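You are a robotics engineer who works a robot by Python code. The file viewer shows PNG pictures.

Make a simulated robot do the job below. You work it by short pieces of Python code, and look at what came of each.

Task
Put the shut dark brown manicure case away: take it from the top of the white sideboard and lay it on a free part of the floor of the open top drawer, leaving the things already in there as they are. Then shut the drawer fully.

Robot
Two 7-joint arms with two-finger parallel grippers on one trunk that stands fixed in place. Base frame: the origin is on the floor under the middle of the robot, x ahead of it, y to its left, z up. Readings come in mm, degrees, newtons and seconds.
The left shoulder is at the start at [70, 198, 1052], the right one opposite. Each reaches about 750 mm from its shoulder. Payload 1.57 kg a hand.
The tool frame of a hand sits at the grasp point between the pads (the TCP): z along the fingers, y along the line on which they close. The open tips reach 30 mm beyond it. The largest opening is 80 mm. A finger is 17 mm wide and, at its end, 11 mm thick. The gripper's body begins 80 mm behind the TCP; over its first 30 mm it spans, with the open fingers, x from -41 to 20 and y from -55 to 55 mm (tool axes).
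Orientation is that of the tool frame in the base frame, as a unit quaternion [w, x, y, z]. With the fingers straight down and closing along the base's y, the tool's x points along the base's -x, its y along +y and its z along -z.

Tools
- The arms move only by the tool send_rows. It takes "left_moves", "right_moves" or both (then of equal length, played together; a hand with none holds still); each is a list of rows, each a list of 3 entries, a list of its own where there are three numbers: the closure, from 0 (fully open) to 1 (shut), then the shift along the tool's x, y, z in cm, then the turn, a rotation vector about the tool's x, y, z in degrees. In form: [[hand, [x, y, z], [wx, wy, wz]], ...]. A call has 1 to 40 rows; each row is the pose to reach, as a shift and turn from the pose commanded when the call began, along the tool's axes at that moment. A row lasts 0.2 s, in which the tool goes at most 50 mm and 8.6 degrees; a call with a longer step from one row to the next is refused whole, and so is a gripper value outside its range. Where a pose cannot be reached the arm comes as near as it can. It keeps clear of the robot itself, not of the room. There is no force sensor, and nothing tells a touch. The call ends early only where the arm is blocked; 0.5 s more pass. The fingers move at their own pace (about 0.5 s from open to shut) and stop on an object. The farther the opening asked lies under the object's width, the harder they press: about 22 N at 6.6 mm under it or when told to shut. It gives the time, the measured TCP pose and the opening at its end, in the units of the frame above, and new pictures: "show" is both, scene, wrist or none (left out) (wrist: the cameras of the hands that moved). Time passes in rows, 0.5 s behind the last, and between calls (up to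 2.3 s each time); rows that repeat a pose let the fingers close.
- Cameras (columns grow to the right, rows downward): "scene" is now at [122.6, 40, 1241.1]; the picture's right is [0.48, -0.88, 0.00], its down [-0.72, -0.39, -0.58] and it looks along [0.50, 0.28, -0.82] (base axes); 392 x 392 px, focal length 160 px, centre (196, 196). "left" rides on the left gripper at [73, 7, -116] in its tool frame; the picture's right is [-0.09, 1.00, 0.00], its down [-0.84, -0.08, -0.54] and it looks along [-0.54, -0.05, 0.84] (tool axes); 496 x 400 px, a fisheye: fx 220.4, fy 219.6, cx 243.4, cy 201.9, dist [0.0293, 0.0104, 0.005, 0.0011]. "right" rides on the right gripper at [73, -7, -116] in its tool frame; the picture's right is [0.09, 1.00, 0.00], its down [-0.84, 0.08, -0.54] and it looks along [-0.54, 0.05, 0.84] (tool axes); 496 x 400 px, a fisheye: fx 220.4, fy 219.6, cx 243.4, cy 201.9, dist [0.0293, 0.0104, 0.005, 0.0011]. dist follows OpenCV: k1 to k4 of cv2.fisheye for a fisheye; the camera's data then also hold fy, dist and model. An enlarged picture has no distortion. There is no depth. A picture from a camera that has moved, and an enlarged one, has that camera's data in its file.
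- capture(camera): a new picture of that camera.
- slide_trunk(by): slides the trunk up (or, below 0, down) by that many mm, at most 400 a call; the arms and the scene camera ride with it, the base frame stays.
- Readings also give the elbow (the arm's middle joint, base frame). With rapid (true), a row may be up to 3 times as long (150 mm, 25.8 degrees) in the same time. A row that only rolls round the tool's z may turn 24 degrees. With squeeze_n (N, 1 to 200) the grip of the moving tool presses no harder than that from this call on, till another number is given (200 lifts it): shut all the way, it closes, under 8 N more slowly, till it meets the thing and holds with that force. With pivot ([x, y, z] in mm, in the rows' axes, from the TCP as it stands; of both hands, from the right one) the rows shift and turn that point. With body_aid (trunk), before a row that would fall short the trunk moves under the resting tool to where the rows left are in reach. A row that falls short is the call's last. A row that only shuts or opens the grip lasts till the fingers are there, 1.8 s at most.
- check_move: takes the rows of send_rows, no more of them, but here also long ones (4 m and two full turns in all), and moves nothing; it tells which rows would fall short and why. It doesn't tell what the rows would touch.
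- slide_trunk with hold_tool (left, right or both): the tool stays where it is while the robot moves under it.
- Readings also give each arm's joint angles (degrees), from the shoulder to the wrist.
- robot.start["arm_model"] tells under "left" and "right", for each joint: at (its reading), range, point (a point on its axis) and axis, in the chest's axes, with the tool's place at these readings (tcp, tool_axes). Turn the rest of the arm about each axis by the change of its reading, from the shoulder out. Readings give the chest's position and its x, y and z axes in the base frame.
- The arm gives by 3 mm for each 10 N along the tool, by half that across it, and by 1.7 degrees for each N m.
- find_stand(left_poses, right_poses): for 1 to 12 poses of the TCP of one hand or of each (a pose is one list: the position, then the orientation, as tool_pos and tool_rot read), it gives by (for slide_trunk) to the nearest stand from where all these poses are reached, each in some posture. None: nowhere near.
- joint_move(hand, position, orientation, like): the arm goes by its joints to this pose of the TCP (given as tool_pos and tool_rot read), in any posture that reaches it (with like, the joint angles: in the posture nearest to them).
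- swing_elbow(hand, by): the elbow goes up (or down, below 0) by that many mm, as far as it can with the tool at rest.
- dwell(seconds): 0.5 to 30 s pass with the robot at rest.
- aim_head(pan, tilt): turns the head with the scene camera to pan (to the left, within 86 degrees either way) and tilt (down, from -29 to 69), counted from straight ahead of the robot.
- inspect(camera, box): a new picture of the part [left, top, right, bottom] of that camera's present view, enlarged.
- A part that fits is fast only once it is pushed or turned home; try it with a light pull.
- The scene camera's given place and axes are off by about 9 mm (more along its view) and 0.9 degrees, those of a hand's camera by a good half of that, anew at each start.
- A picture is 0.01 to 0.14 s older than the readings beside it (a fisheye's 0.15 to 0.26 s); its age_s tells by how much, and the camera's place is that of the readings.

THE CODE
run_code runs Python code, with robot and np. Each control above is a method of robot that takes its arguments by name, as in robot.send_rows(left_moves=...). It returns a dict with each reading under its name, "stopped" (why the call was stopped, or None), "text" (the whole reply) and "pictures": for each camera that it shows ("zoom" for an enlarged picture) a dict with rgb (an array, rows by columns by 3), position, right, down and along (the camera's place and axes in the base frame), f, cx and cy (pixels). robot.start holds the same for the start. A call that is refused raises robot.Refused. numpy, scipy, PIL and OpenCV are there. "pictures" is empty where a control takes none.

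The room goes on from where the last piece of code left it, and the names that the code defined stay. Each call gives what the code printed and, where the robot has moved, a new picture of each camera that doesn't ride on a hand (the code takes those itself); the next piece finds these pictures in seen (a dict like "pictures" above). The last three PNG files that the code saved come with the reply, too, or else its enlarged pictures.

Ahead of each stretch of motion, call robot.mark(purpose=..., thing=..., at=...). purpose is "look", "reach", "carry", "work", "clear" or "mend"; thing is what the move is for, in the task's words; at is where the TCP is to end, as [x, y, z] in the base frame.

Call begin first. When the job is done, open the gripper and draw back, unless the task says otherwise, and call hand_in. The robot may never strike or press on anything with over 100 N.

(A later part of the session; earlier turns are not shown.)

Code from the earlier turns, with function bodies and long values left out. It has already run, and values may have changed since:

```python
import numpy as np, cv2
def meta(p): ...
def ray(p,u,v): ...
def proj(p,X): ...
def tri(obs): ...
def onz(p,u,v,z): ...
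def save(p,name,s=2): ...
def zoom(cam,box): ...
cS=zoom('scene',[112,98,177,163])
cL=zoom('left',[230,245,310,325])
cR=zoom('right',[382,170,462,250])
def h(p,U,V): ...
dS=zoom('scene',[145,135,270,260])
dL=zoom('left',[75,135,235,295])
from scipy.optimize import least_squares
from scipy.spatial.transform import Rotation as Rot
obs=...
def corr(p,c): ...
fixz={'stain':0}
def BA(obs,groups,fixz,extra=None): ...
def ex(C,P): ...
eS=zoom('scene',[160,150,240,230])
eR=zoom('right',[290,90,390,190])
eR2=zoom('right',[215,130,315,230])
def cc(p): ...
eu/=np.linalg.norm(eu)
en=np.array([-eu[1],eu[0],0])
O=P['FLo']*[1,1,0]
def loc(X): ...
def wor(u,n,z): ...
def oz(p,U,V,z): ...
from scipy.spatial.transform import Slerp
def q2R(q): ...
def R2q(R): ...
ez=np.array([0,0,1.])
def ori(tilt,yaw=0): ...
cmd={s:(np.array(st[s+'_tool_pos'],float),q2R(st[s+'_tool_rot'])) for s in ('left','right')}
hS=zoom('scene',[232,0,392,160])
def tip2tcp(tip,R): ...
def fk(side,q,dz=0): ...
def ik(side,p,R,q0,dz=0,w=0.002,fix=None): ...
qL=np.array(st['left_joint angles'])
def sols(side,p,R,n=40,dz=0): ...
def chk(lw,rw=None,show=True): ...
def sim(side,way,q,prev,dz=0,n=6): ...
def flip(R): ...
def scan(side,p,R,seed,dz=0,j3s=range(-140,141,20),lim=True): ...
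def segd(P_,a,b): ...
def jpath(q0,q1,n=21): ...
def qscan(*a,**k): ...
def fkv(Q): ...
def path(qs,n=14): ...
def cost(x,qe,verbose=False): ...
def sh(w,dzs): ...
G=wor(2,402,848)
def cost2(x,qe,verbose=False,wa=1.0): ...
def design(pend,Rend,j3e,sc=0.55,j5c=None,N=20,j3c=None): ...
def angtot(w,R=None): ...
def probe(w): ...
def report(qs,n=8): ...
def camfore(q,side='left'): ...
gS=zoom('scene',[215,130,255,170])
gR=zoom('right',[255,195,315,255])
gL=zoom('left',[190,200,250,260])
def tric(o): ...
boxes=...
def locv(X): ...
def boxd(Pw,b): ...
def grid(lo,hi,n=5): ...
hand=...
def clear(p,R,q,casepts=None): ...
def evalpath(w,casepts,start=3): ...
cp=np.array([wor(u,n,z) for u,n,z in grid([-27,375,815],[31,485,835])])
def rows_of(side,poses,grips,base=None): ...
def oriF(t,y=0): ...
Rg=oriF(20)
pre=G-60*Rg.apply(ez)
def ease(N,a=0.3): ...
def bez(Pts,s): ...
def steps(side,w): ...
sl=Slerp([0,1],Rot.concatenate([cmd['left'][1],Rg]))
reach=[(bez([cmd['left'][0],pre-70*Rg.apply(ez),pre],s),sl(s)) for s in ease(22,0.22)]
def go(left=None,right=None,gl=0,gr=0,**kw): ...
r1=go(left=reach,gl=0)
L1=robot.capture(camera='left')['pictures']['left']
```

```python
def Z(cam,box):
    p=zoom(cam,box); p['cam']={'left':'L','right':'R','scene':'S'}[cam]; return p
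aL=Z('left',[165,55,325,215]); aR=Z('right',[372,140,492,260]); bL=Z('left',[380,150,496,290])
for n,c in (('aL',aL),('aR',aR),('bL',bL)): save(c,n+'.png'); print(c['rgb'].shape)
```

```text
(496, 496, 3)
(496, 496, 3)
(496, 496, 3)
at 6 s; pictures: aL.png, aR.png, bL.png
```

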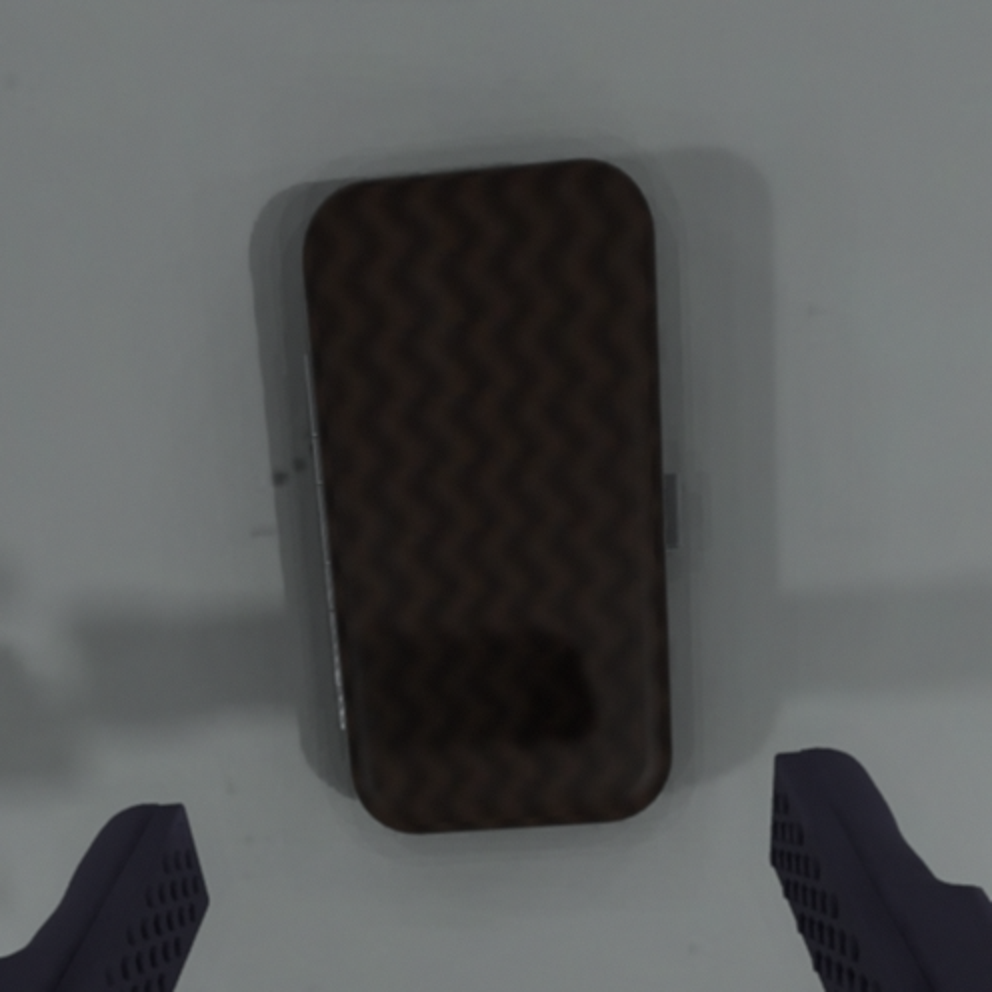

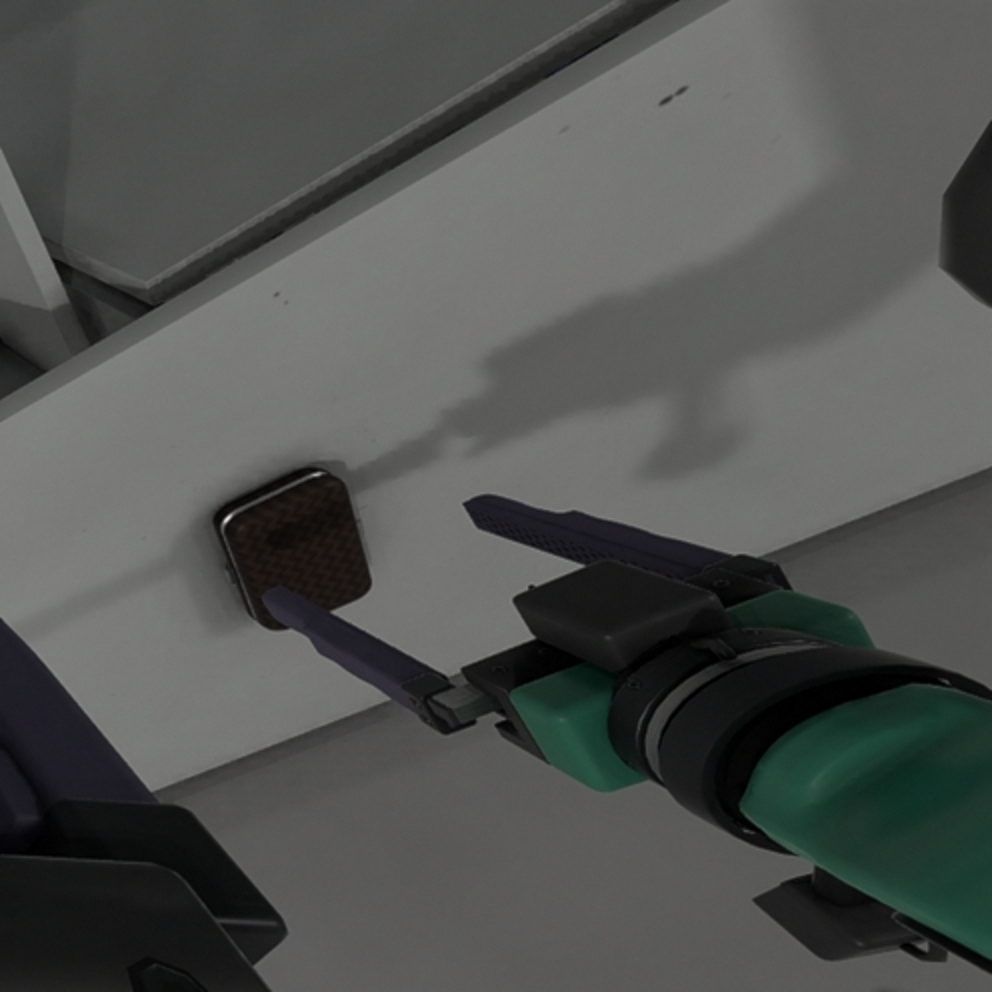

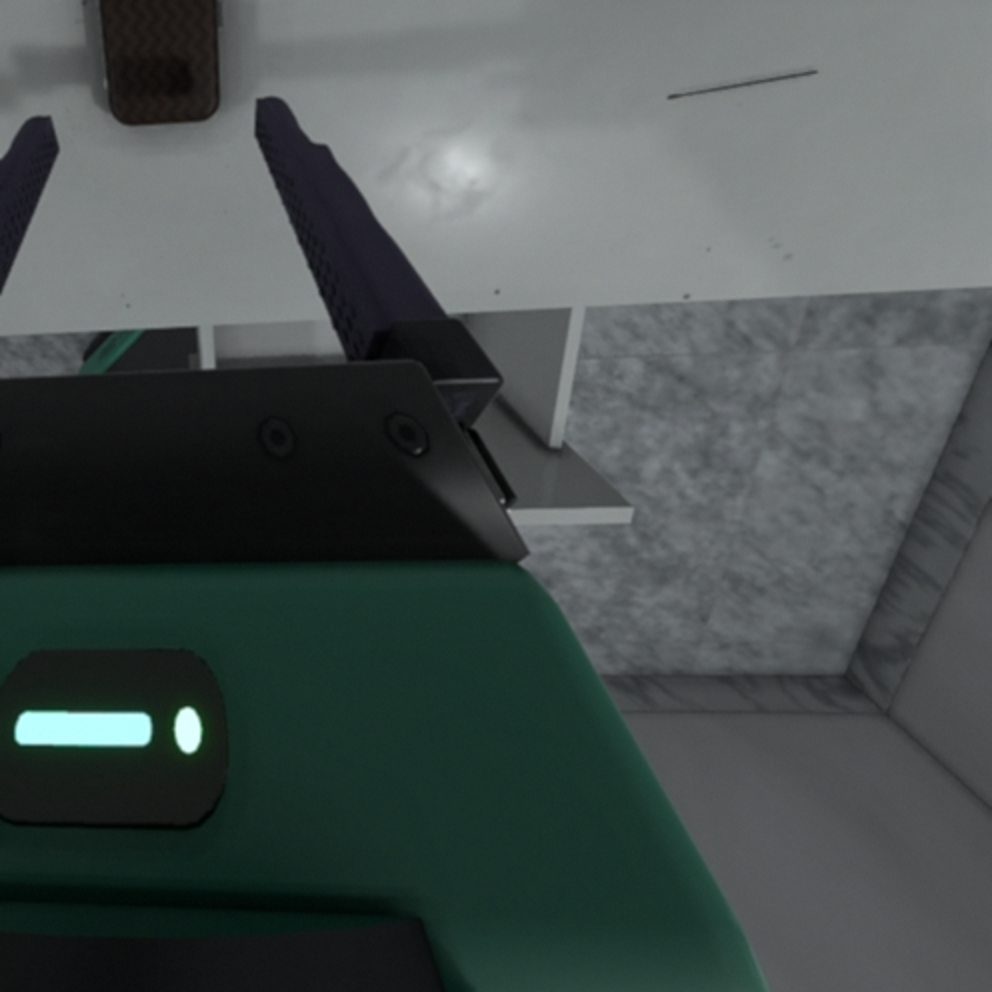

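```python
obs['mark'].append(h(aL,280,478)); obs['dot1'].append(h(bL,128,305)); obs['dot2'].append(h(bL,124,296))
obs['dotA'].append(h(bL,497,291)); obs['dotB']+= [h(bL,686,296),h(gS,168,336),h(gR,723,537)]; obs['FRi'].append(h(bL,633,507)); obs['FRo'].append(h(bL,632,522))
obs['dot1'].append(h(gL,550,694)); obs['dot2'].append(h(gL,609,711))
obs['dotC']=[h(bL,788,257),h(gS,344,230),h(gR,528,776)]
obs['doorR']=[h(gS,408,461),h(gR,325,534)]; obs['doorL']=[h(gL,386,546),h(eR,978,618),h(aR,146,286)]
obs['orange'].append(h(gL,41,499)); obs['plus'].append(h(gL,43,402)); obs['swing'].append(h(gL,139,385)); obs['minus'].append(h(gL,151,465))
groups=[['FLo','FLi','FRo','FRi'],['dotA','dotB','dotC','dot1','dot2','mark'],['BLo','BRo'],['plus','swing','minus','orange']]
T1=np.array(r1['left_tool_pos']); R1=q2R(r1['left_tool_rot'])
tips={(8.5,-40):(183,804),(-8.5,-40):(209,901),(8.5,40):(776,755),(-8.5,40):(770,862)}
for (x,y),uv in tips.items(): print('tip raw',proj(aL,T1+R1.apply([x,y,30]))*2,'corr',proj(cc(aL),T1+R1.apply([x,y,30]))*2,uv)
for x,uv in ((-8.5,(463,503)),(8.5,(476,527))): print('tip R',proj(cc(aR),T1+R1.apply([x,-40,30]))*2,uv)
def ex2(C,P):
    r=ex(C,P)
    for (x,y),uv in tips.items(): r+=list((proj(corr(aL,C['L']),T1+R1.apply([x,y,30]))-np.array(uv)/2)/3)
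    for x,uv in ((-8.5,(463,503)),(8.5,(476,527))): r+=list((proj(corr(aR,C['R']),T1+R1.apply([x,-40,30]))-np.array(uv)/2)/1.5)
    return r
C,P=BA(obs,groups,fixz,ex2)
print(np.round(ex2(C,P),1))
for k in ('FLo','FRo','FRi','mark','dotA','doorR','doorL','orange','flBR','gold'): print(k,loc(P[k]))
```

```text
tip raw [183.16449381 761.27893975] corr [189.60573753 796.79570874] (183, 804)
tip raw [210.10574386 865.24259317] corr [215.86469761 898.51323911] (209, 901)
tip raw [755.37647983 712.4302904 ] corr [759.6094785  750.58392653] (776, 755)
tip raw [750.80947477 821.57873776] corr [754.70686207 857.35430802] (770, 862)
tip R [445.06020268 507.42986365] (463, 503)
tip R [460.81542569 533.81946409] (476, 527)
S [  0.2    0.29 -13.11  -0.84   0.5   -0.43]
L [ 0.01 -5.26  4.34  0.01 -0.39 -0.38]
R [-3.    3.48  9.67 -0.73 -0.59  0.13]
FLo [264.9 236.1 764.4] [0.9 1.  1.2] [[0.1, -1.1], [-0.6, -0.6], [0.3, 0.2]]
FLi [275.8 247.8 764.3] [0.8 1.  1.2] [[-0.5, -0.1], [-0.6, 0.1], [0.2, 0.3]]
FRo [524.8 -22.7 764.7] [1.6 1.7 1.2] [[0.5, -0.5], [-0.1, -1.0], [-0.5, 1.0], [-1.3, -0.2]]
FRi [536.8 -10.2 764.8] [1.5 1.6 1.2] [[-0.5, -0.1], [0.1, -0.4], [0.3, 0.3], [-0.5, -0.1], [-0.1, -0.4]]
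BLo [264.8 236.1 562.2] [0.9 1.1 2. ] [[-0.9, 0.0], [-0.3, 0.1], [-0.2, 0.4]]
BRo [524.9 -22.9 562.3] [1.6 1.7 2.1] [[-0.6, -0.0], [-0.1, -0.1]]
orange [540.4 310.7 620.7] [0.9 0.7 1.3] [[0.1, 0.3], [0.0, 0.5], [0.5, 0.2], [-0.1, -0.2]]
dotA [586.4 281.9 809.5] [1.1 1.  1.1] [[-0.0, 0.3], [0.6, -0.1], [0.3, -0.0], [0.0, 0.2]]
dotB [659.1 196.4 809.4] [1.3 1.1 1.1] [[0.4, 0.0], [-0.1, -0.5], [-0.1, 0.2], [0.1, -0.4], [0.0, -0.1], [0.2, -0.2]]
dot1 [424.9 446.8 809.3] [0.4 0.3 1. ] [[-0.1, 0.6], [-0.0, -0.1], [0.2, -0.2], [0.2, 0.6], [0.1, 0.3]]
dot2 [428.4 454.2 809.3] [0.4 0.3 1. ] [[0.0, 0.3], [0.1, 0.2], [-0.1, 0.7], [-0.5, -0.1], [-0.0, -0.1]]
mark [553.3 584.  809.1] [0.6 0.6 1.1] [[-0.5, 0.2], [0.3, 0.3], [-0.2, 0.6], [0.1, 0.4]]
flBR [751.4 244.8 603.7] [4.8 2.3 6. ] [[-0.3, -0.2], [-0.2, -0.1]]
stain [619.5 116.1   0. ] [2.4 2.  0.5] [[-0.1, 0.4], [0.1, 0.3]]
plus [516.4 316.4 620.5] [0.8 0.7 1.3] [[0.2, -0.1], [0.4, 0.0], [0.2, 0.3], [-0.2, -0.1]]
swing [513.8 336.1 620.5] [0.8 0.6 1.3] [[0.2, 0.2], [0.3, -0.0], [-0.4, 0.8], [0.1, -0.1]]
minus [533.5 334.4 620.7] [0.9 0.7 1.3] [[0.3, -0.5], [0.0, 0.3], [-0.6, 0.1], [0.1, -0.4]]
gold [523.6 260.7 601.7] [2.  1.8 4.4] [[-0.4, -0.3], [-0.4, -0.1]]
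dotC [711.9 176.5 809.5] [1.5 1.2 1.1] [[0.0, -0.6], [0.2, -0.2], [0.0, -0.3]]
doorR [703.7 147.3 762.2] [2.5 1.4 2.4] [[0.3, 0.2], [0.2, 0.1]]
doorL [436.1 416.9 764.2] [0.8 0.4 1.3] [[0.3, 0.8], [-1.6, -6.6], [0.9, -1.6]]
[ 0.1 -0.  -0.2  0.2  0.1 -1.7  0.3 -0.4 -0.6 -1.2 -0.6 -0.7 -0.   1.2
  0.9  2.1]
FLo [ 4.700e+00 -1.000e-01  7.644e+02]
FRo [371.5  -0.8 764.7]
FRi [371.2  16.5 764.8]
mark [-35.5 450.  809.1]
dotA [200.7 258.9 809.5]
doorR [378.8 245.9 762.2]
doorL [ -1.1 248.9 764.2]
orange [147.8 246.9 620.7]
flBR [344.  348.7 603.7]
gold [171.1 199.5 601.7]
at 6 s; pictures: none, as the robot has not moved
```

```python
obs['doorL']=[h(gL,386,546),h(aR,146,286)]
def BA2(obs,groups,fixz,extra=None,sc=1.8,show=()):
    names=list(obs); X0=np.array([tri(obs[k])[0] for k in names])
    sig=np.array([[4.5,4.5,8,.52,.52,.52],[3,3,4.5,.3,.3,.3],[3,3,4.5,.3,.3,.3]])*sc
    def un(x): return dict(zip('SLR',x[:18].reshape(3,6))),dict(zip(names,x[18:].reshape(-1,3)))
    def res(x):
        C,P=un(x); r=list((x[:18].reshape(3,6)/sig).ravel()); cache={}
        for k in names:
            for p,u,v in obs[k]:
                if id(p) not in cache: cache[id(p)]=corr(p,C[p['cam']])
                r+=list((proj(cache[id(p)],P[k])-[u,v])/0.8)
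        for g in groups:
            z=np.array([P[k][2] for k in g]); r+=list((z-z.mean())/0.5)
        for k,z in fixz.items(): r.append((P[k][2]-z)/0.5)
        if extra: r+=list(extra(C,P))
        return np.array(r)
    s=least_squares(res,np.r_[np.zeros(18),X0.ravel()],x_scale='jac')
    C,P=un(s.x); print({k:np.round(v,2).tolist() for k,v in C.items()},'cost',round(s.cost,1))
    print({k:loc(P[k]).tolist() for k in show})
    return C,P
show=('FLo','FRo','mark','dotA','doorR','doorL','orange','flBR','gold')
BA2(obs,groups,fixz,ex,show=show)
C,P=BA2(obs,groups,fixz,ex2,show=show); print(np.round(ex2(C,P),1))
zt=P['mark'][2]
# case outline from the close picture at the rim's height
pts={'L1':(306,270),'L2':(352,770),'R1':(655,240),'R2':(671,750),'far1':(370,180),'far2':(580,160),'near1':(420,833),'near2':(610,821),'clasp1':(678,475),'clasp2':(679,547),'hinge1':(304,355),'hinge2':(342,730)}
for dzc in (10,16):
    print(dzc,{k:loc(oz(aL,U,V,zt+dzc))[:2].tolist() for k,(U,V) in pts.items()})
print('hinge ends',loc(tric([h(aL,307,355),h(cL,661,440)])[0]),loc(tric([h(aL,344,730),h(cL,458,318)])[0]))
print('clasp',loc(tric([h(aL,678,511),h(cS,484,391),h(cR,299,531)])[0]))
```

```text
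{'S': [-1.78, -1.9, -13.12, -0.99, 0.52, -0.17], 'L': [0.33, -1.87, 3.5, 0.24, -0.46, -0.1], 'R': [-1.34, 3.32, 9.37, -0.55, -0.63, 0.36]} cost 17.6
{'FLo': [3.0, 0.1, 766.9], 'FRo': [367.5, -2.1, 767.1], 'mark': [-35.0, 447.9, 811.8], 'dotA': [198.9, 256.6, 812.0], 'doorR': [375.7, 242.9, 764.6], 'doorL': [-0.9, 248.3, 765.9], 'orange': [145.9, 245.1, 623.6], 'flBR': [341.2, 345.1, 606.8], 'gold': [168.8, 197.8, 605.1]}
{'S': [0.76, -0.08, -13.92, -0.87, 0.49, -0.47], 'L': [0.07, -5.49, 3.95, -0.0, -0.4, -0.42], 'R': [-3.83, 4.57, 9.45, -0.67, -0.56, 0.09]} cost 27.3
{'FLo': [5.0, -0.4, 764.3], 'FRo': [372.4, -0.8, 764.8], 'mark': [-35.5, 450.3, 809.0], 'dotA': [201.1, 259.1, 809.5], 'doorR': [379.5, 246.3, 762.1], 'doorL': [-0.2, 249.2, 762.9], 'orange': [148.1, 246.9, 620.5], 'flBR': [344.3, 348.7, 603.7], 'gold': [171.5, 199.5, 601.5]}
[ 0.1  0.1 -0.1  0.2  0.2 -1.5  0.4 -0.2 -0.8 -0.9 -0.7 -0.4 -0.   1.
  0.9  1.9]
10 {'L1': [-24.7, 482.3], 'L2': [-26.4, 395.3], 'R1': [35.9, 481.2], 'R2': [34.5, 394.1], 'far1': [-12.1, 495.2], 'far2': [23.9, 494.6], 'near1': [-14.5, 382.1], 'near2': [22.2, 381.5], 'clasp1': [38.0, 442.9], 'clasp2': [37.6, 430.5], 'hinge1': [-26.7, 468.8], 'hinge2': [-27.5, 402.9]}
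16 {'L1': [-23.8, 480.4], 'L2': [-25.4, 395.8], 'R1': [35.1, 479.3], 'R2': [33.7, 394.6], 'far1': [-11.5, 492.9], 'far2': [23.5, 492.4], 'near1': [-13.9, 383.0], 'near2': [21.8, 382.4], 'clasp1': [37.2, 442.0], 'clasp2': [36.8, 430.1], 'hinge1': [-25.8, 467.3], 'hinge2': [-26.4, 403.2]}
hinge ends [-26.  468.5 819.8] [-26.8 402.8 819.5]
clasp [ 38.1 436.9 815.9]
at 6 s; pictures: none, as the robot has not moved
```

```python
cmd['left']=(T1,R1)
Rg=oriF(20,-1); G=wor(4.2,409.5,842.5)
sl=Slerp([0,1],Rot.concatenate([R1,Rg]))
down=[(bez([T1,G-30*Rg.apply(ez),G],s),sl(min(1,s*1.6))) for s in ease(7,0.4)]
print(steps('left',down),chk(down))
robot.mark(purpose='reach',thing='dark brown manicure case',at=G.round().tolist())
r2=go(left=down,gl=0)
a2=Z('left',[150,70,340,260]); a2R=Z('right',[395,175,455,235])
save(a2,'a2.png'); save(a2R,'a2R.png')
```

```text
(np.float64(17.1), np.float64(0.3)) every row is in reach
t: 7.2
left_tool_pos: [555.0, 526.8, 842.3]
left_tool_rot: [-0.064, 0.911, 0.373, 0.162]
left_grip_width: 79.9
left_joint angles: [106.9, 8.6, 117.4, 64.7, 69.5, 53.2, -23.8]
left_elbow: [308.3, 260.6, 1108.0]
right_tool_pos: [388.6, 37.1, 1104.6]
right_tool_rot: [0.0, -0.001, 1.0, -0.001]
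right_grip_width: 79.9
right_joint angles: [121.5, 6.0, -81.8, 57.7, -67.7, 115.2, -120.9]
right_elbow: [284.7, -195.4, 1186.7]
left joints allow a turn about the tool's z of: [170.0, -190.0]
trunk travel left (down, up): [-625.0, 315.0]
chest position: [2.8, 0.5, 1051.4]
chest axes: [[1.0, 0.0, -0.0031], [0.0, 1.0, -0.0013], [0.0031, 0.0013, 1.0]]
head pan, tilt: [28.8, 54.7]
left err [ 2.  -0.4 -0.2] 0.36 loc [  6.  410.6 842.3]
at 7 s; pictures: scene, a2.png, a2R.png
```

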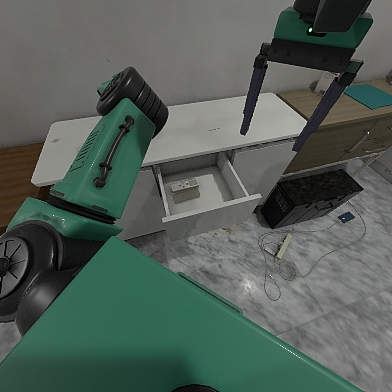

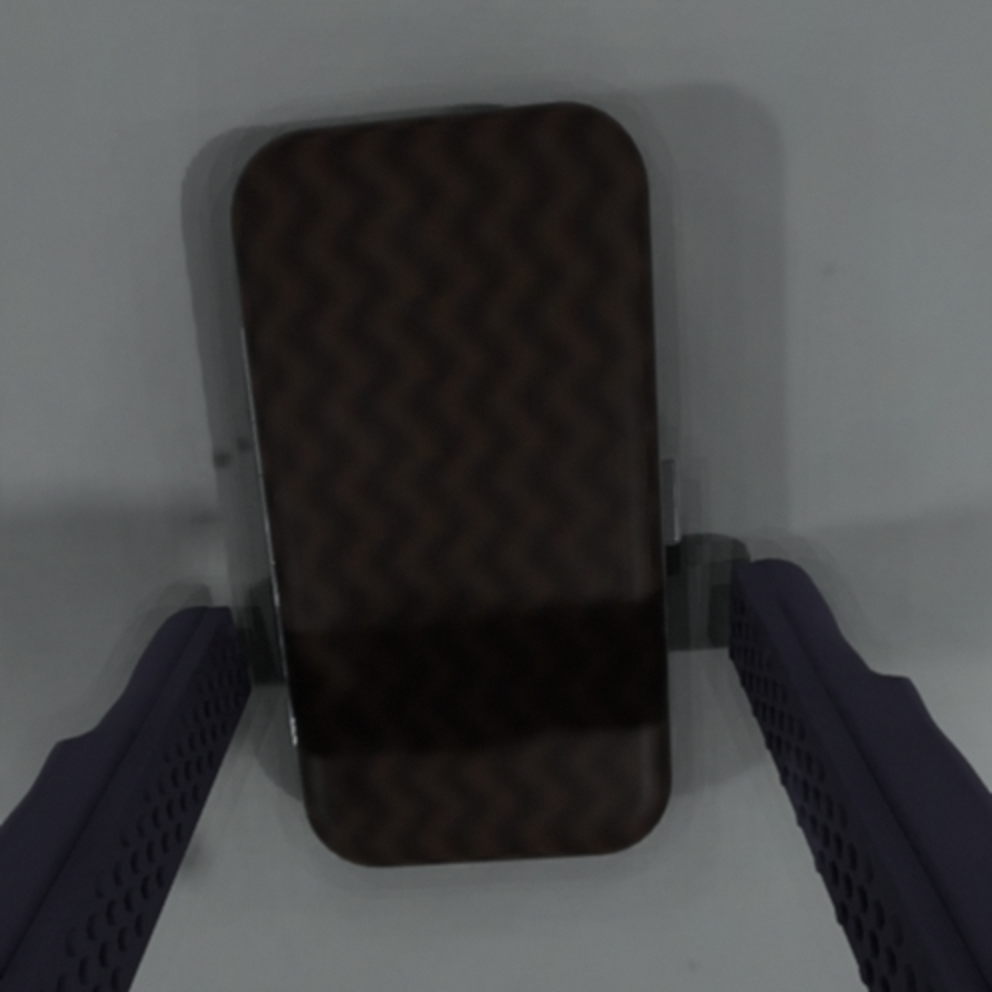

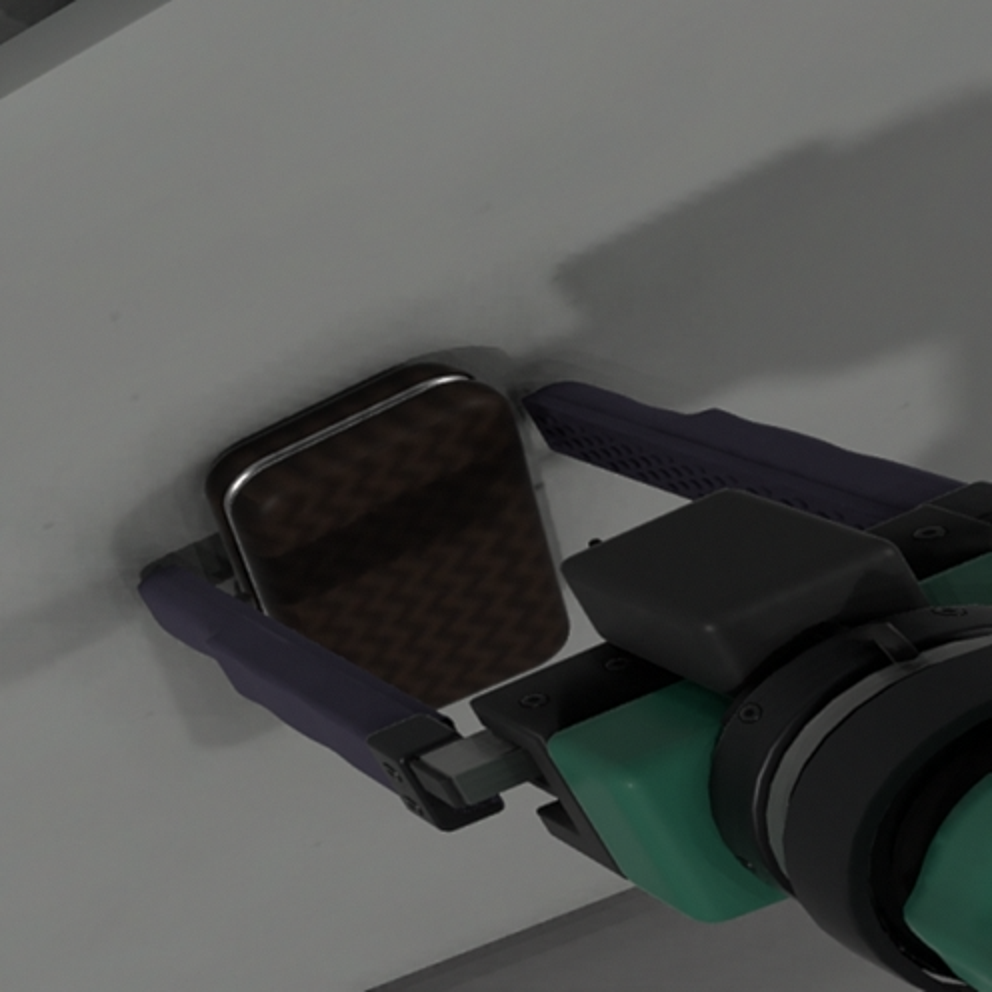

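```python
obs['mark'].append(h(a2,222,459)); obs['spot']=[h(aL,812,311),h(a2,829,270)]; obs['spot2']=[h(aL,693,948),h(a2,693,966),h(a2R,116,317)]
groups[1]+=['spot','spot2']
C,P=BA2(obs,groups,fixz,ex2,show=show+('spot','spot2'))
T2=np.array(r2['left_tool_pos']); R2=q2R(r2['left_tool_rot'])
zt=P['mark'][2]
print('top edge',[loc(oz(*a,zt)).tolist() for a in ((bL,0,335),(bL,992,288),(gR,0,930),(gR,992,357),(gS,0,380),(gS,784,231),(gL,78,992))])
for z in (599,602,605):
    print(z,'BR',loc(oz(eS,555,145,z)),loc(oz(gR,645,265,z)),'BL',loc(oz(eR,689,721,z)),'FR',loc(oz(dL,358,538,z)),'right edge',loc(oz(eR2,260,233,z)),loc(oz(eS,728,483,z)),'left edge',loc(oz(eR,367,85,z)),'front edge',loc(oz(dL,487,312,z)))
print('needle box',[loc(oz(eR,U,V,610)).tolist() for U,V in ((118,630),(190,725),(412,395),(490,500))])
boxes={'front':([5,0,562],[372,17,765]),'top':([-410,243,790],[800,645,810]),'wallR':([344,17,590],[356,350,745]),'wallL':([19,17,590],[31,350,745]),'needle':([52,166,602],[194,222,614]),'remote':([52,224,602],[198,272,622])}
cp=np.array([wor(u,n,z) for u,n,z in grid([-26,382,810],[36,495,830])]); cpt=Rg.inv().apply(cp-G)
YAW=-140; Rd=oriF(20,YAW); U0,N0=236,125
over=wor(U0,N0,800)
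def carry_path(N=26):
    out=[]
    for s in ease(N,0.2):
        p=bez([G,G+[0,0,75],wor(0,300,885),wor(60,200,880),wor(U0-10,N0+5,900),over],s)
        a=np.clip((s-0.08)/0.77,0,1); a=a*a*(3-2*a)*0.5+a*0.5
        out.append((p,oriF(20,-1+(YAW+1)*a)))
    return out
carry=carry_path(30)
print(steps('left',carry)); 
lower=[(wor(U0,N0,720),Rd),(wor(U0,N0-3,635),Rd)]
print(chk(carry+lower))
q=np.array(r2['left_joint angles']); m={}
for i,(p,R) in enumerate(carry+[(wor(U0,N0-3*s,800-165*s),Rd) for s in np.linspace(0,1,9)[1:]]):
    q,e=ik('left',p,R,q,w=0.02); c=clear(p,R,q,cpt)
    if i%2: print(i,loc(p),np.round(q),round(e),{k[0]+'-'+k[1]:round(v) for k,v in c.items() if v<35})
```

```text
{'S': [13.59, -0.16, -17.65, -0.91, -0.15, -0.88], 'L': [-0.32, -4.79, 2.78, 0.2, -0.34, -1.07], 'R': [-16.04, 12.54, 12.75, -0.35, 0.24, -0.16]} cost 546.1
{'FLo': [10.6, -1.7, 760.8], 'FRo': [381.3, 1.3, 761.6], 'mark': [-37.6, 452.0, 806.7], 'dotA': [206.2, 262.4, 805.5], 'doorR': [387.5, 252.1, 756.6], 'doorL': [2.2, 251.4, 759.1], 'orange': [151.8, 249.6, 615.8], 'flBR': [349.0, 355.0, 597.6], 'gold': [175.9, 203.1, 594.6], 'spot': [63.7, 472.9, 804.2], 'spot2': [37.3, 347.5, 797.3]}
top edge [[-120.0, 242.1, 806.7], [490.0, 247.9, 806.7], [460.9, 249.9, 806.7], [271.0, 249.0, 806.7], [279.0, 248.9, 806.7], [466.8, 250.5, 806.7], [61.9, 247.7, 806.7]]
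599 BR [348.7 352.9 599. ] [349.3 355.3 599. ] BL [ 34.  354.2 599. ] FR [353.7  25.1 599. ] right edge [353.9  64.6 599. ] [352.2 107.8 599. ] left edge [ 36.2  60.3 599. ] front edge [126.2  18.4 599. ]
602 BR [347.3 350.1 602. ] [348.6 353.  602. ] BL [ 34.8 352.  602. ] FR [350.1  25.4 602. ] right edge [353.2  63.8 602. ] [350.8 106.2 602. ] left edge [ 37.1  59.5 602. ] front edge [123.9  18.8 602. ]
605 BR [346.  347.4 605. ] [348.  350.8 605. ] BL [ 35.7 349.8 605. ] FR [346.5  25.8 605. ] right edge [352.5  62.9 605. ] [349.4 104.5 605. ] left edge [ 37.9  58.7 605. ] front edge [121.5  19.2 605. ]
needle box [[197.1, 164.8, 610.0], [194.8, 217.9, 610.0], [69.8, 157.1, 610.0], [63.3, 210.7, 610.0]]
(np.float64(23.1), np.float64(9.4))
every row is in reach
1 [  4.2 409.4 845.2] [106.   9. 117.  63.  69.  54. -24.] 0 {'fing-top': 4, 'case-top': 3}
3 [  4.2 407.  858.5] [108.   8. 116.  65.  69.  55. -24.] 0 {'fing-top': 17, 'case-top': 16}
5 [  4.8 394.5 875.1] [113.   6. 117.  72.  68.  54. -32.] 0 {'fing-top': 34, 'case-top': 33}
7 [  8.2 371.7 884.9] [120.   4. 121.  81.  69.  53. -49.] 0 {}
9 [ 16.1 342.4 888.9] [127.   2. 125.  90.  68.  52. -69.] 0 {}
11 [ 29.7 309.2 889.5] [133.   2. 129.  97.  66.  53. -87.] 0 {}
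13 [ 49.8 274.5 888.1] [ 137.    2.  132.  101.   62.   55. -103.] 0 {}
15 [ 76.3 240.1 885.3] [ 140.    2.  136.  102.   57.   57. -116.] 0 {}
17 [108.2 207.8 881.1] [ 140.    0.  141.  102.   53.   60. -126.] 0 {}
19 [143.4 179.1 874.6] [ 139.   -2.  147.   99.   49.   62. -133.] 0 {}
21 [178.9 155.3 863.8] [ 133.   -9.  147.   95.   54.   67. -141.] 0 {}
23 [210.2 137.6 846.4] [ 128.  -14.  147.   92.   59.   69. -144.] 0 {}
25 [230.2 127.7 821.7] [ 124.  -18.  147.   90.   64.   68. -143.] 0 {}
27 [235.6 125.2 803.5] [ 121.  -19.  147.   89.   66.   66. -144.] 0 {'case-front': 24}
29 [236. 125. 800.] [ 120.  -19.  147.   89.   66.   66. -144.] 0 {'case-front': 23}
31 [236.  124.2 758.8] [ 114.  -18.  147.   87.   71.   63. -147.] 0 {'body-top': 34, 'case-front': 22, 'case-wallR': 29}
33 [236.  123.5 717.5] [ 107.  -17.  147.   84.   74.   60. -148.] 0 {'body-top': 25, 'case-front': 21, 'case-wallR': 29}
35 [236.  122.8 676.2] [  99.  -16.  147.   78.   76.   57. -149.] 0 {'body-top': 16, 'case-front': 20, 'case-wallR': 29}
37 [236. 122. 635.] [  91.  -13.  147.   70.   78.   55. -148.] 0 {'body-top': 33, 'case-front': 20, 'case-wallR': 29, 'case-needle': 33, 'wrist-top': 30, 'fore-top': 35}
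at 7 s; pictures: scene
```

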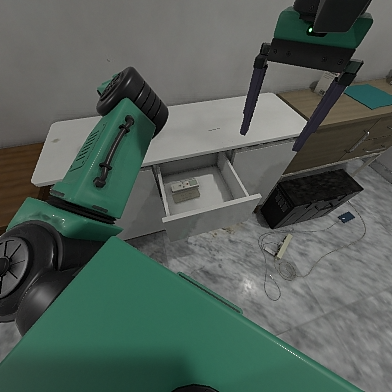

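```python
obs['spot2']=obs['spot2'][:2]
C,P=BA2(obs,groups,fixz,ex2,show=show+('spot','spot2'))
zt=P['mark'][2]
print('top edge',[loc(oz(*a,zt)).tolist() for a in ((bL,0,335),(bL,992,288),(gR,0,930),(gR,992,357),(gS,0,380),(gS,784,231),(gL,78,992))])
for z in (599,602,605):
    print(z,'BR',loc(oz(eS,555,145,z)),loc(oz(gR,645,265,z)),'BL',loc(oz(eR,689,721,z)),'FR',loc(oz(dL,358,538,z)),'right edge',loc(oz(eR2,260,233,z)),loc(oz(eS,728,483,z)),'left edge',loc(oz(eR,367,85,z)),'front edge',loc(oz(dL,487,312,z)))
def carry_path(N=26):
    out=[]
    for s in ease(N,0.16):
        p=bez([G,G+[0,0,70],wor(0,300,880),wor(60,200,880),wor(U0-10,N0+5,900),over],s)
        a=np.clip((s-0.05)/0.83,0,1); a=a*a*(3-2*a)*0.25+a*0.75
        out.append((p,oriF(20,-1+(YAW+1)*a)))
    return out
carry=carry_path(27); print(steps('left',carry),chk(carry+lower))
```

```text
{'S': [7.75, -2.04, -17.84, -1.05, 0.15, -0.92], 'L': [0.5, -5.27, 1.92, 0.21, -0.45, -0.98], 'R': [-8.86, 9.94, 9.28, -0.5, -0.27, -0.41]} cost 89.9
{'FLo': [8.2, -2.2, 762.8], 'FRo': [378.8, 0.6, 763.3], 'mark': [-37.6, 452.2, 806.9], 'dotA': [203.7, 261.4, 807.8], 'doorR': [383.4, 249.9, 760.1], 'doorL': [0.4, 249.9, 760.9], 'orange': [149.9, 247.8, 617.6], 'flBR': [346.8, 352.6, 600.0], 'gold': [173.9, 200.6, 598.1], 'spot': [63.7, 473.0, 807.1], 'spot2': [37.9, 353.6, 807.0]}
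top edge [[-120.1, 242.5, 806.9], [489.7, 247.8, 806.9], [458.4, 251.1, 806.9], [267.2, 248.9, 806.9], [276.7, 249.7, 806.9], [465.1, 251.6, 806.9], [61.4, 246.8, 806.9]]
599 BR [347.5 353.  599. ] [347.7 354.6 599. ] BL [ 32.7 351.8 599. ] FR [353.4  23.2 599. ] right edge [352.2  63.8 599. ] [350.8 108.3 599. ] left edge [ 34.2  59.2 599. ] front edge [125.5  17.1 599. ]
602 BR [346.1 350.2 602. ] [347.  352.4 602. ] BL [ 33.5 349.6 602. ] FR [349.8  23.6 602. ] right edge [351.5  63.  602. ] [349.5 106.7 602. ] left edge [ 35.   58.4 602. ] front edge [123.2  17.5 602. ]
605 BR [344.7 347.5 605. ] [346.3 350.2 605. ] BL [ 34.3 347.4 605. ] FR [346.2  23.9 605. ] right edge [350.8  62.2 605. ] [348.1 105.  605. ] left edge [ 35.8  57.6 605. ] front edge [120.8  17.9 605. ]
(np.float64(24.4), np.float64(8.3)) every row is in reach
at 7 s; pictures: scene
```

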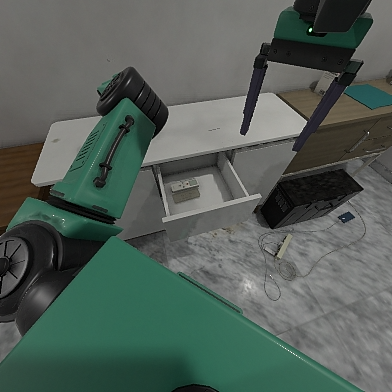

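```python
robot.mark(purpose='reach',thing='dark brown manicure case',at=G.round().tolist())
r3=go(left=[cmd['left']],gl=1)
a3=Z('left',[150,70,340,260]); a3R=Z('right',[395,175,455,235])
save(a3,'a3.png'); save(a3R,'a3R.png')
```

```text
t: 8.2
left_tool_pos: [554.8, 526.7, 841.9]
left_tool_rot: [-0.064, 0.911, 0.373, 0.161]
left_grip_width: 59.9
left_joint angles: [106.7, 8.6, 117.3, 64.5, 69.4, 53.4, -23.6]
left_elbow: [308.3, 260.6, 1108.0]
right_tool_pos: [388.5, 37.2, 1104.6]
right_tool_rot: [0.0, -0.001, 1.0, -0.001]
right_grip_width: 79.9
right_joint angles: [121.5, 5.9, -81.8, 57.6, -67.7, 115.2, -121.0]
right_elbow: [284.7, -195.4, 1186.7]
left joints allow a turn about the tool's z of: [170.0, -190.0]
trunk travel left (down, up): [-625.0, 315.0]
chest position: [2.7, 0.5, 1051.4]
chest axes: [[1.0, 0.0, -0.0029], [-0.0001, 1.0, -0.0012], [0.0029, 0.0012, 1.0]]
head pan, tilt: [28.8, 54.7]
left err [ 1.8 -0.5 -0.6] 0.33 loc [  5.9 410.4 841.9]
at 8 s; pictures: scene, a3.png, a3R.png
```

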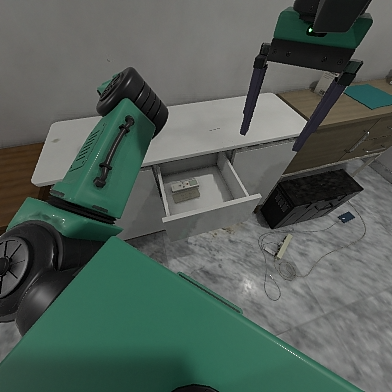

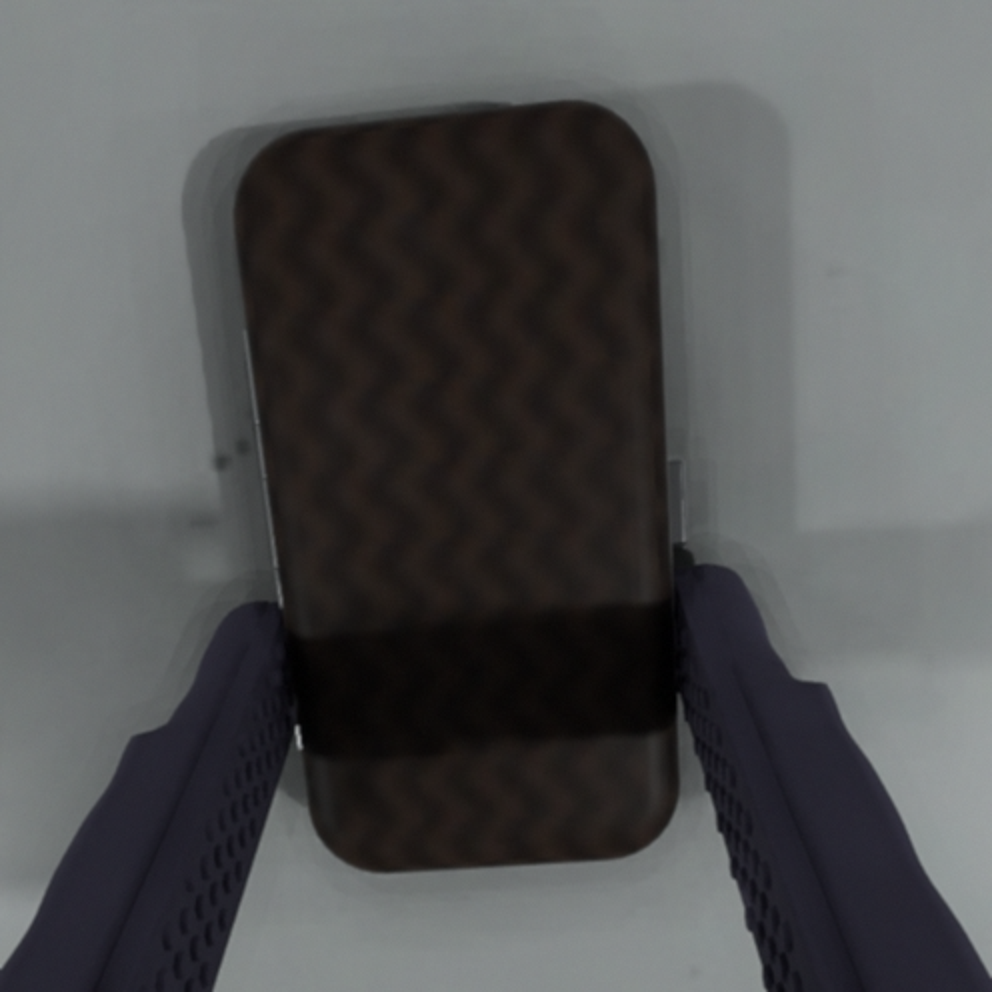

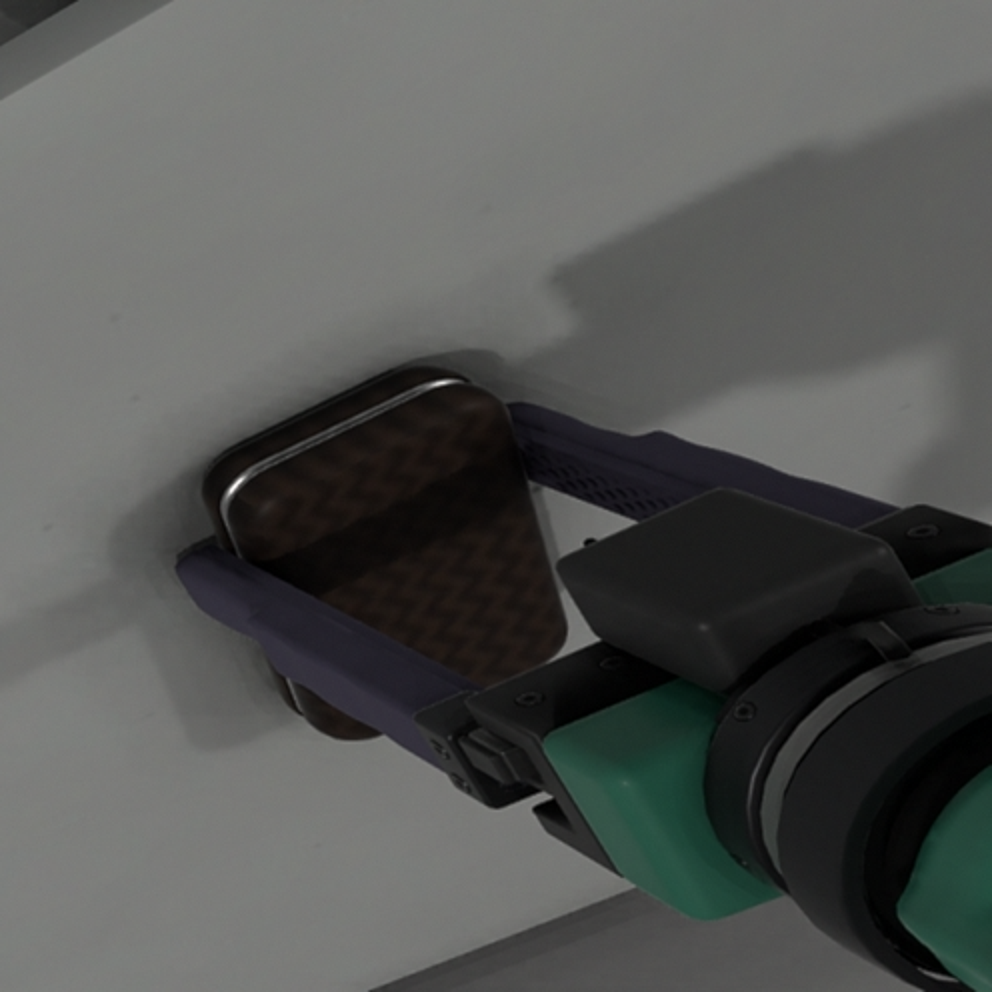

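```python
over=wor(U0,N0,812)
robot.mark(purpose='carry',thing='dark brown manicure case',at=wor(U0,N0,635).round().tolist())
up=wor(4.2,402,872)
lift=[(bez([G,G+[0,0,20],up],s),Rg) for s in ease(4,0.4)]
r4=go(left=lift,gl=1)
a4=Z('left',[150,70,340,260]); a4R=Z('right',[400,175,460,235])
save(a4,'a4.png'); save(a4R,'a4R.png')
```

```text
t: 9.3
left_tool_pos: [548.8, 521.3, 871.1]
left_tool_rot: [-0.064, 0.911, 0.375, 0.16]
left_grip_width: 59.9
left_joint angles: [111.0, 5.9, 115.6, 68.8, 68.1, 55.5, -24.5]
left_elbow: [304.7, 248.2, 1128.6]
right_tool_pos: [388.7, 37.1, 1104.5]
right_tool_rot: [0.0, -0.001, 1.0, -0.001]
right_grip_width: 79.9
right_joint angles: [121.5, 5.9, -81.8, 57.6, -67.7, 115.2, -121.0]
right_elbow: [284.7, -195.4, 1186.7]
left joints allow a turn about the tool's z of: [170.0, -200.0]
trunk travel left (down, up): [-625.0, 315.0]
chest position: [2.9, 0.5, 1051.4]
chest axes: [[1.0, 0.0, -0.0032], [0.0, 1.0, -0.0013], [0.0032, 0.0013, 1.0]]
head pan, tilt: [28.8, 54.7]
left err [ 1.1 -0.6 -0.9] 0.54 loc [  5.4 402.3 871.1]
at 9 s; pictures: scene, a4.png, a4R.png
```

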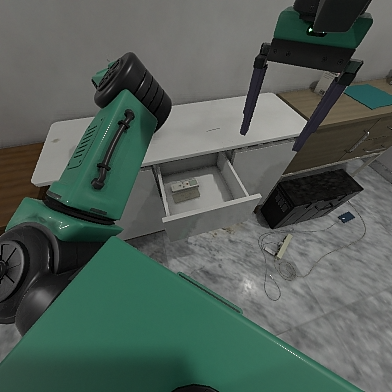

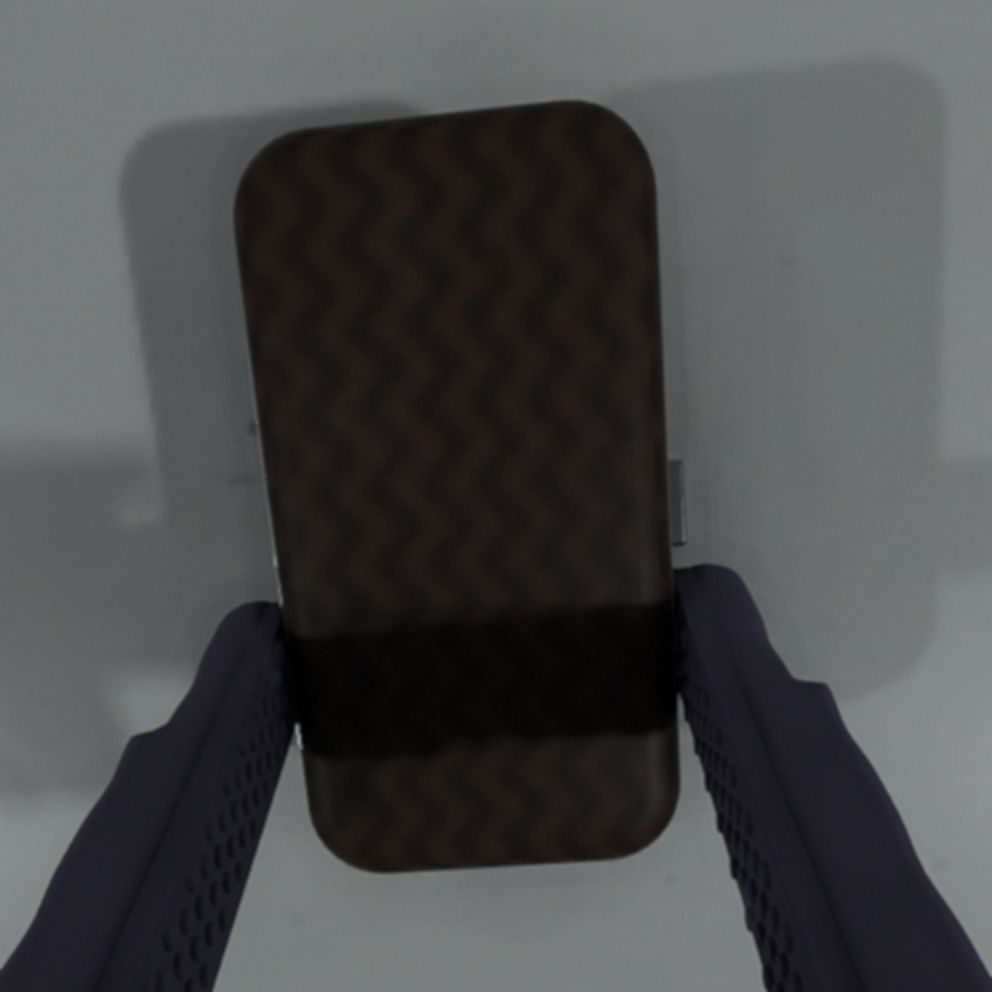

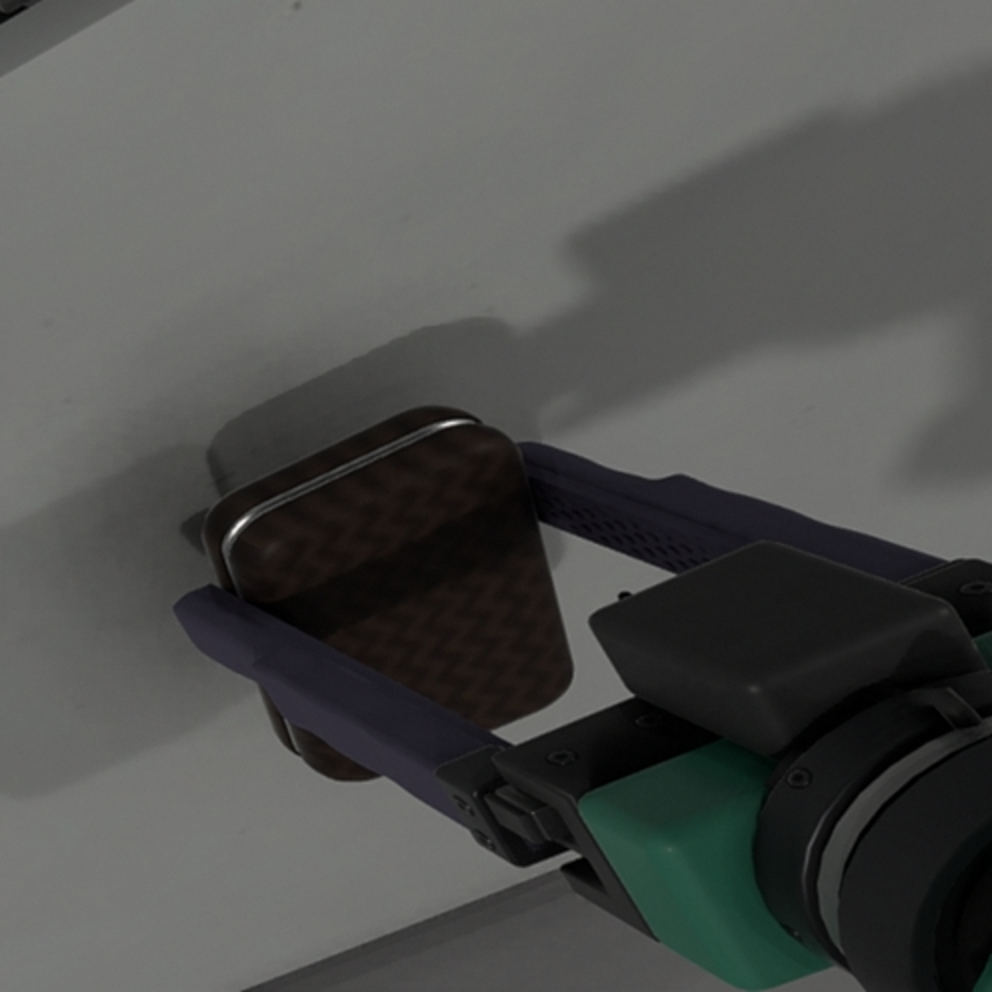

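```python
def carry_path(N=26):
    out=[]
    for s in ease(N,0.18):
        p=bez([up,wor(4,330,885),wor(50,215,880),wor(U0-20,N0+5,890),over],s)
        a=np.clip(s/0.9,0,1)
        out.append((p,oriF(20,-1+(YAW+1)*a)))
    return out
carry=carry_path(24); s_=steps('left',carry); c_=chk(carry+lower); print(s_,c_)
q=np.array(r4['left_joint angles']); m={}
for i,(p,R) in enumerate(carry):
    q,e=ik('left',p,R,q,w=0.02)
    for k,v in clear(p,R,q,cpt).items(): m[k]=min(m.get(k,1e9),v)
print({k:round(v) for k,v in m.items() if v<45})
if 'every row' in c_ and s_[1]<8.6 and min(m.values())>15:
    r5=go(left=carry,gl=1)
    L5=robot.capture(camera='left')['pictures']['left']; L5['cam']='L'; save(L5,'L5.png')
    R5=robot.capture(camera='right')['pictures']['right']; R5['cam']='R'; save(R5,'R5.png')
```

```text
(np.float64(24.1), np.float64(7.8)) every row is in reach
{('fing', 'top'): 31, ('case', 'front'): 27, ('case', 'top'): 30}
t: 14.6
left_tool_pos: [519.1, 160.9, 811.5]
left_tool_rot: [-0.127, -0.668, 0.724, -0.118]
left_grip_width: 60.0
left_joint angles: [122.5, -18.7, 147.7, 90.1, 64.9, 66.5, -143.0]
left_elbow: [287.3, 134.6, 1163.6]
right_tool_pos: [388.8, 36.6, 1104.5]
right_tool_rot: [0.0, -0.001, 1.0, -0.001]
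right_grip_width: 79.9
right_joint angles: [121.5, 5.9, -81.8, 57.6, -67.7, 115.2, -120.9]
right_elbow: [284.7, -195.4, 1186.7]
left joints allow a turn about the tool's z of: [30.0, -30.0]
trunk travel left (down, up): [-625.0, 315.0]
chest position: [4.0, 1.1, 1051.6]
chest axes: [[1.0, 0.0, -0.0033], [0.0, 1.0, -0.0005], [0.0033, 0.0005, 1.0]]
head pan, tilt: [28.8, 54.7]
left err [ 1.9 -1.1 -0.5] 0.19 loc [238.1 125.5 811.5]
at 15 s; pictures: scene, L5.png, R5.png
```

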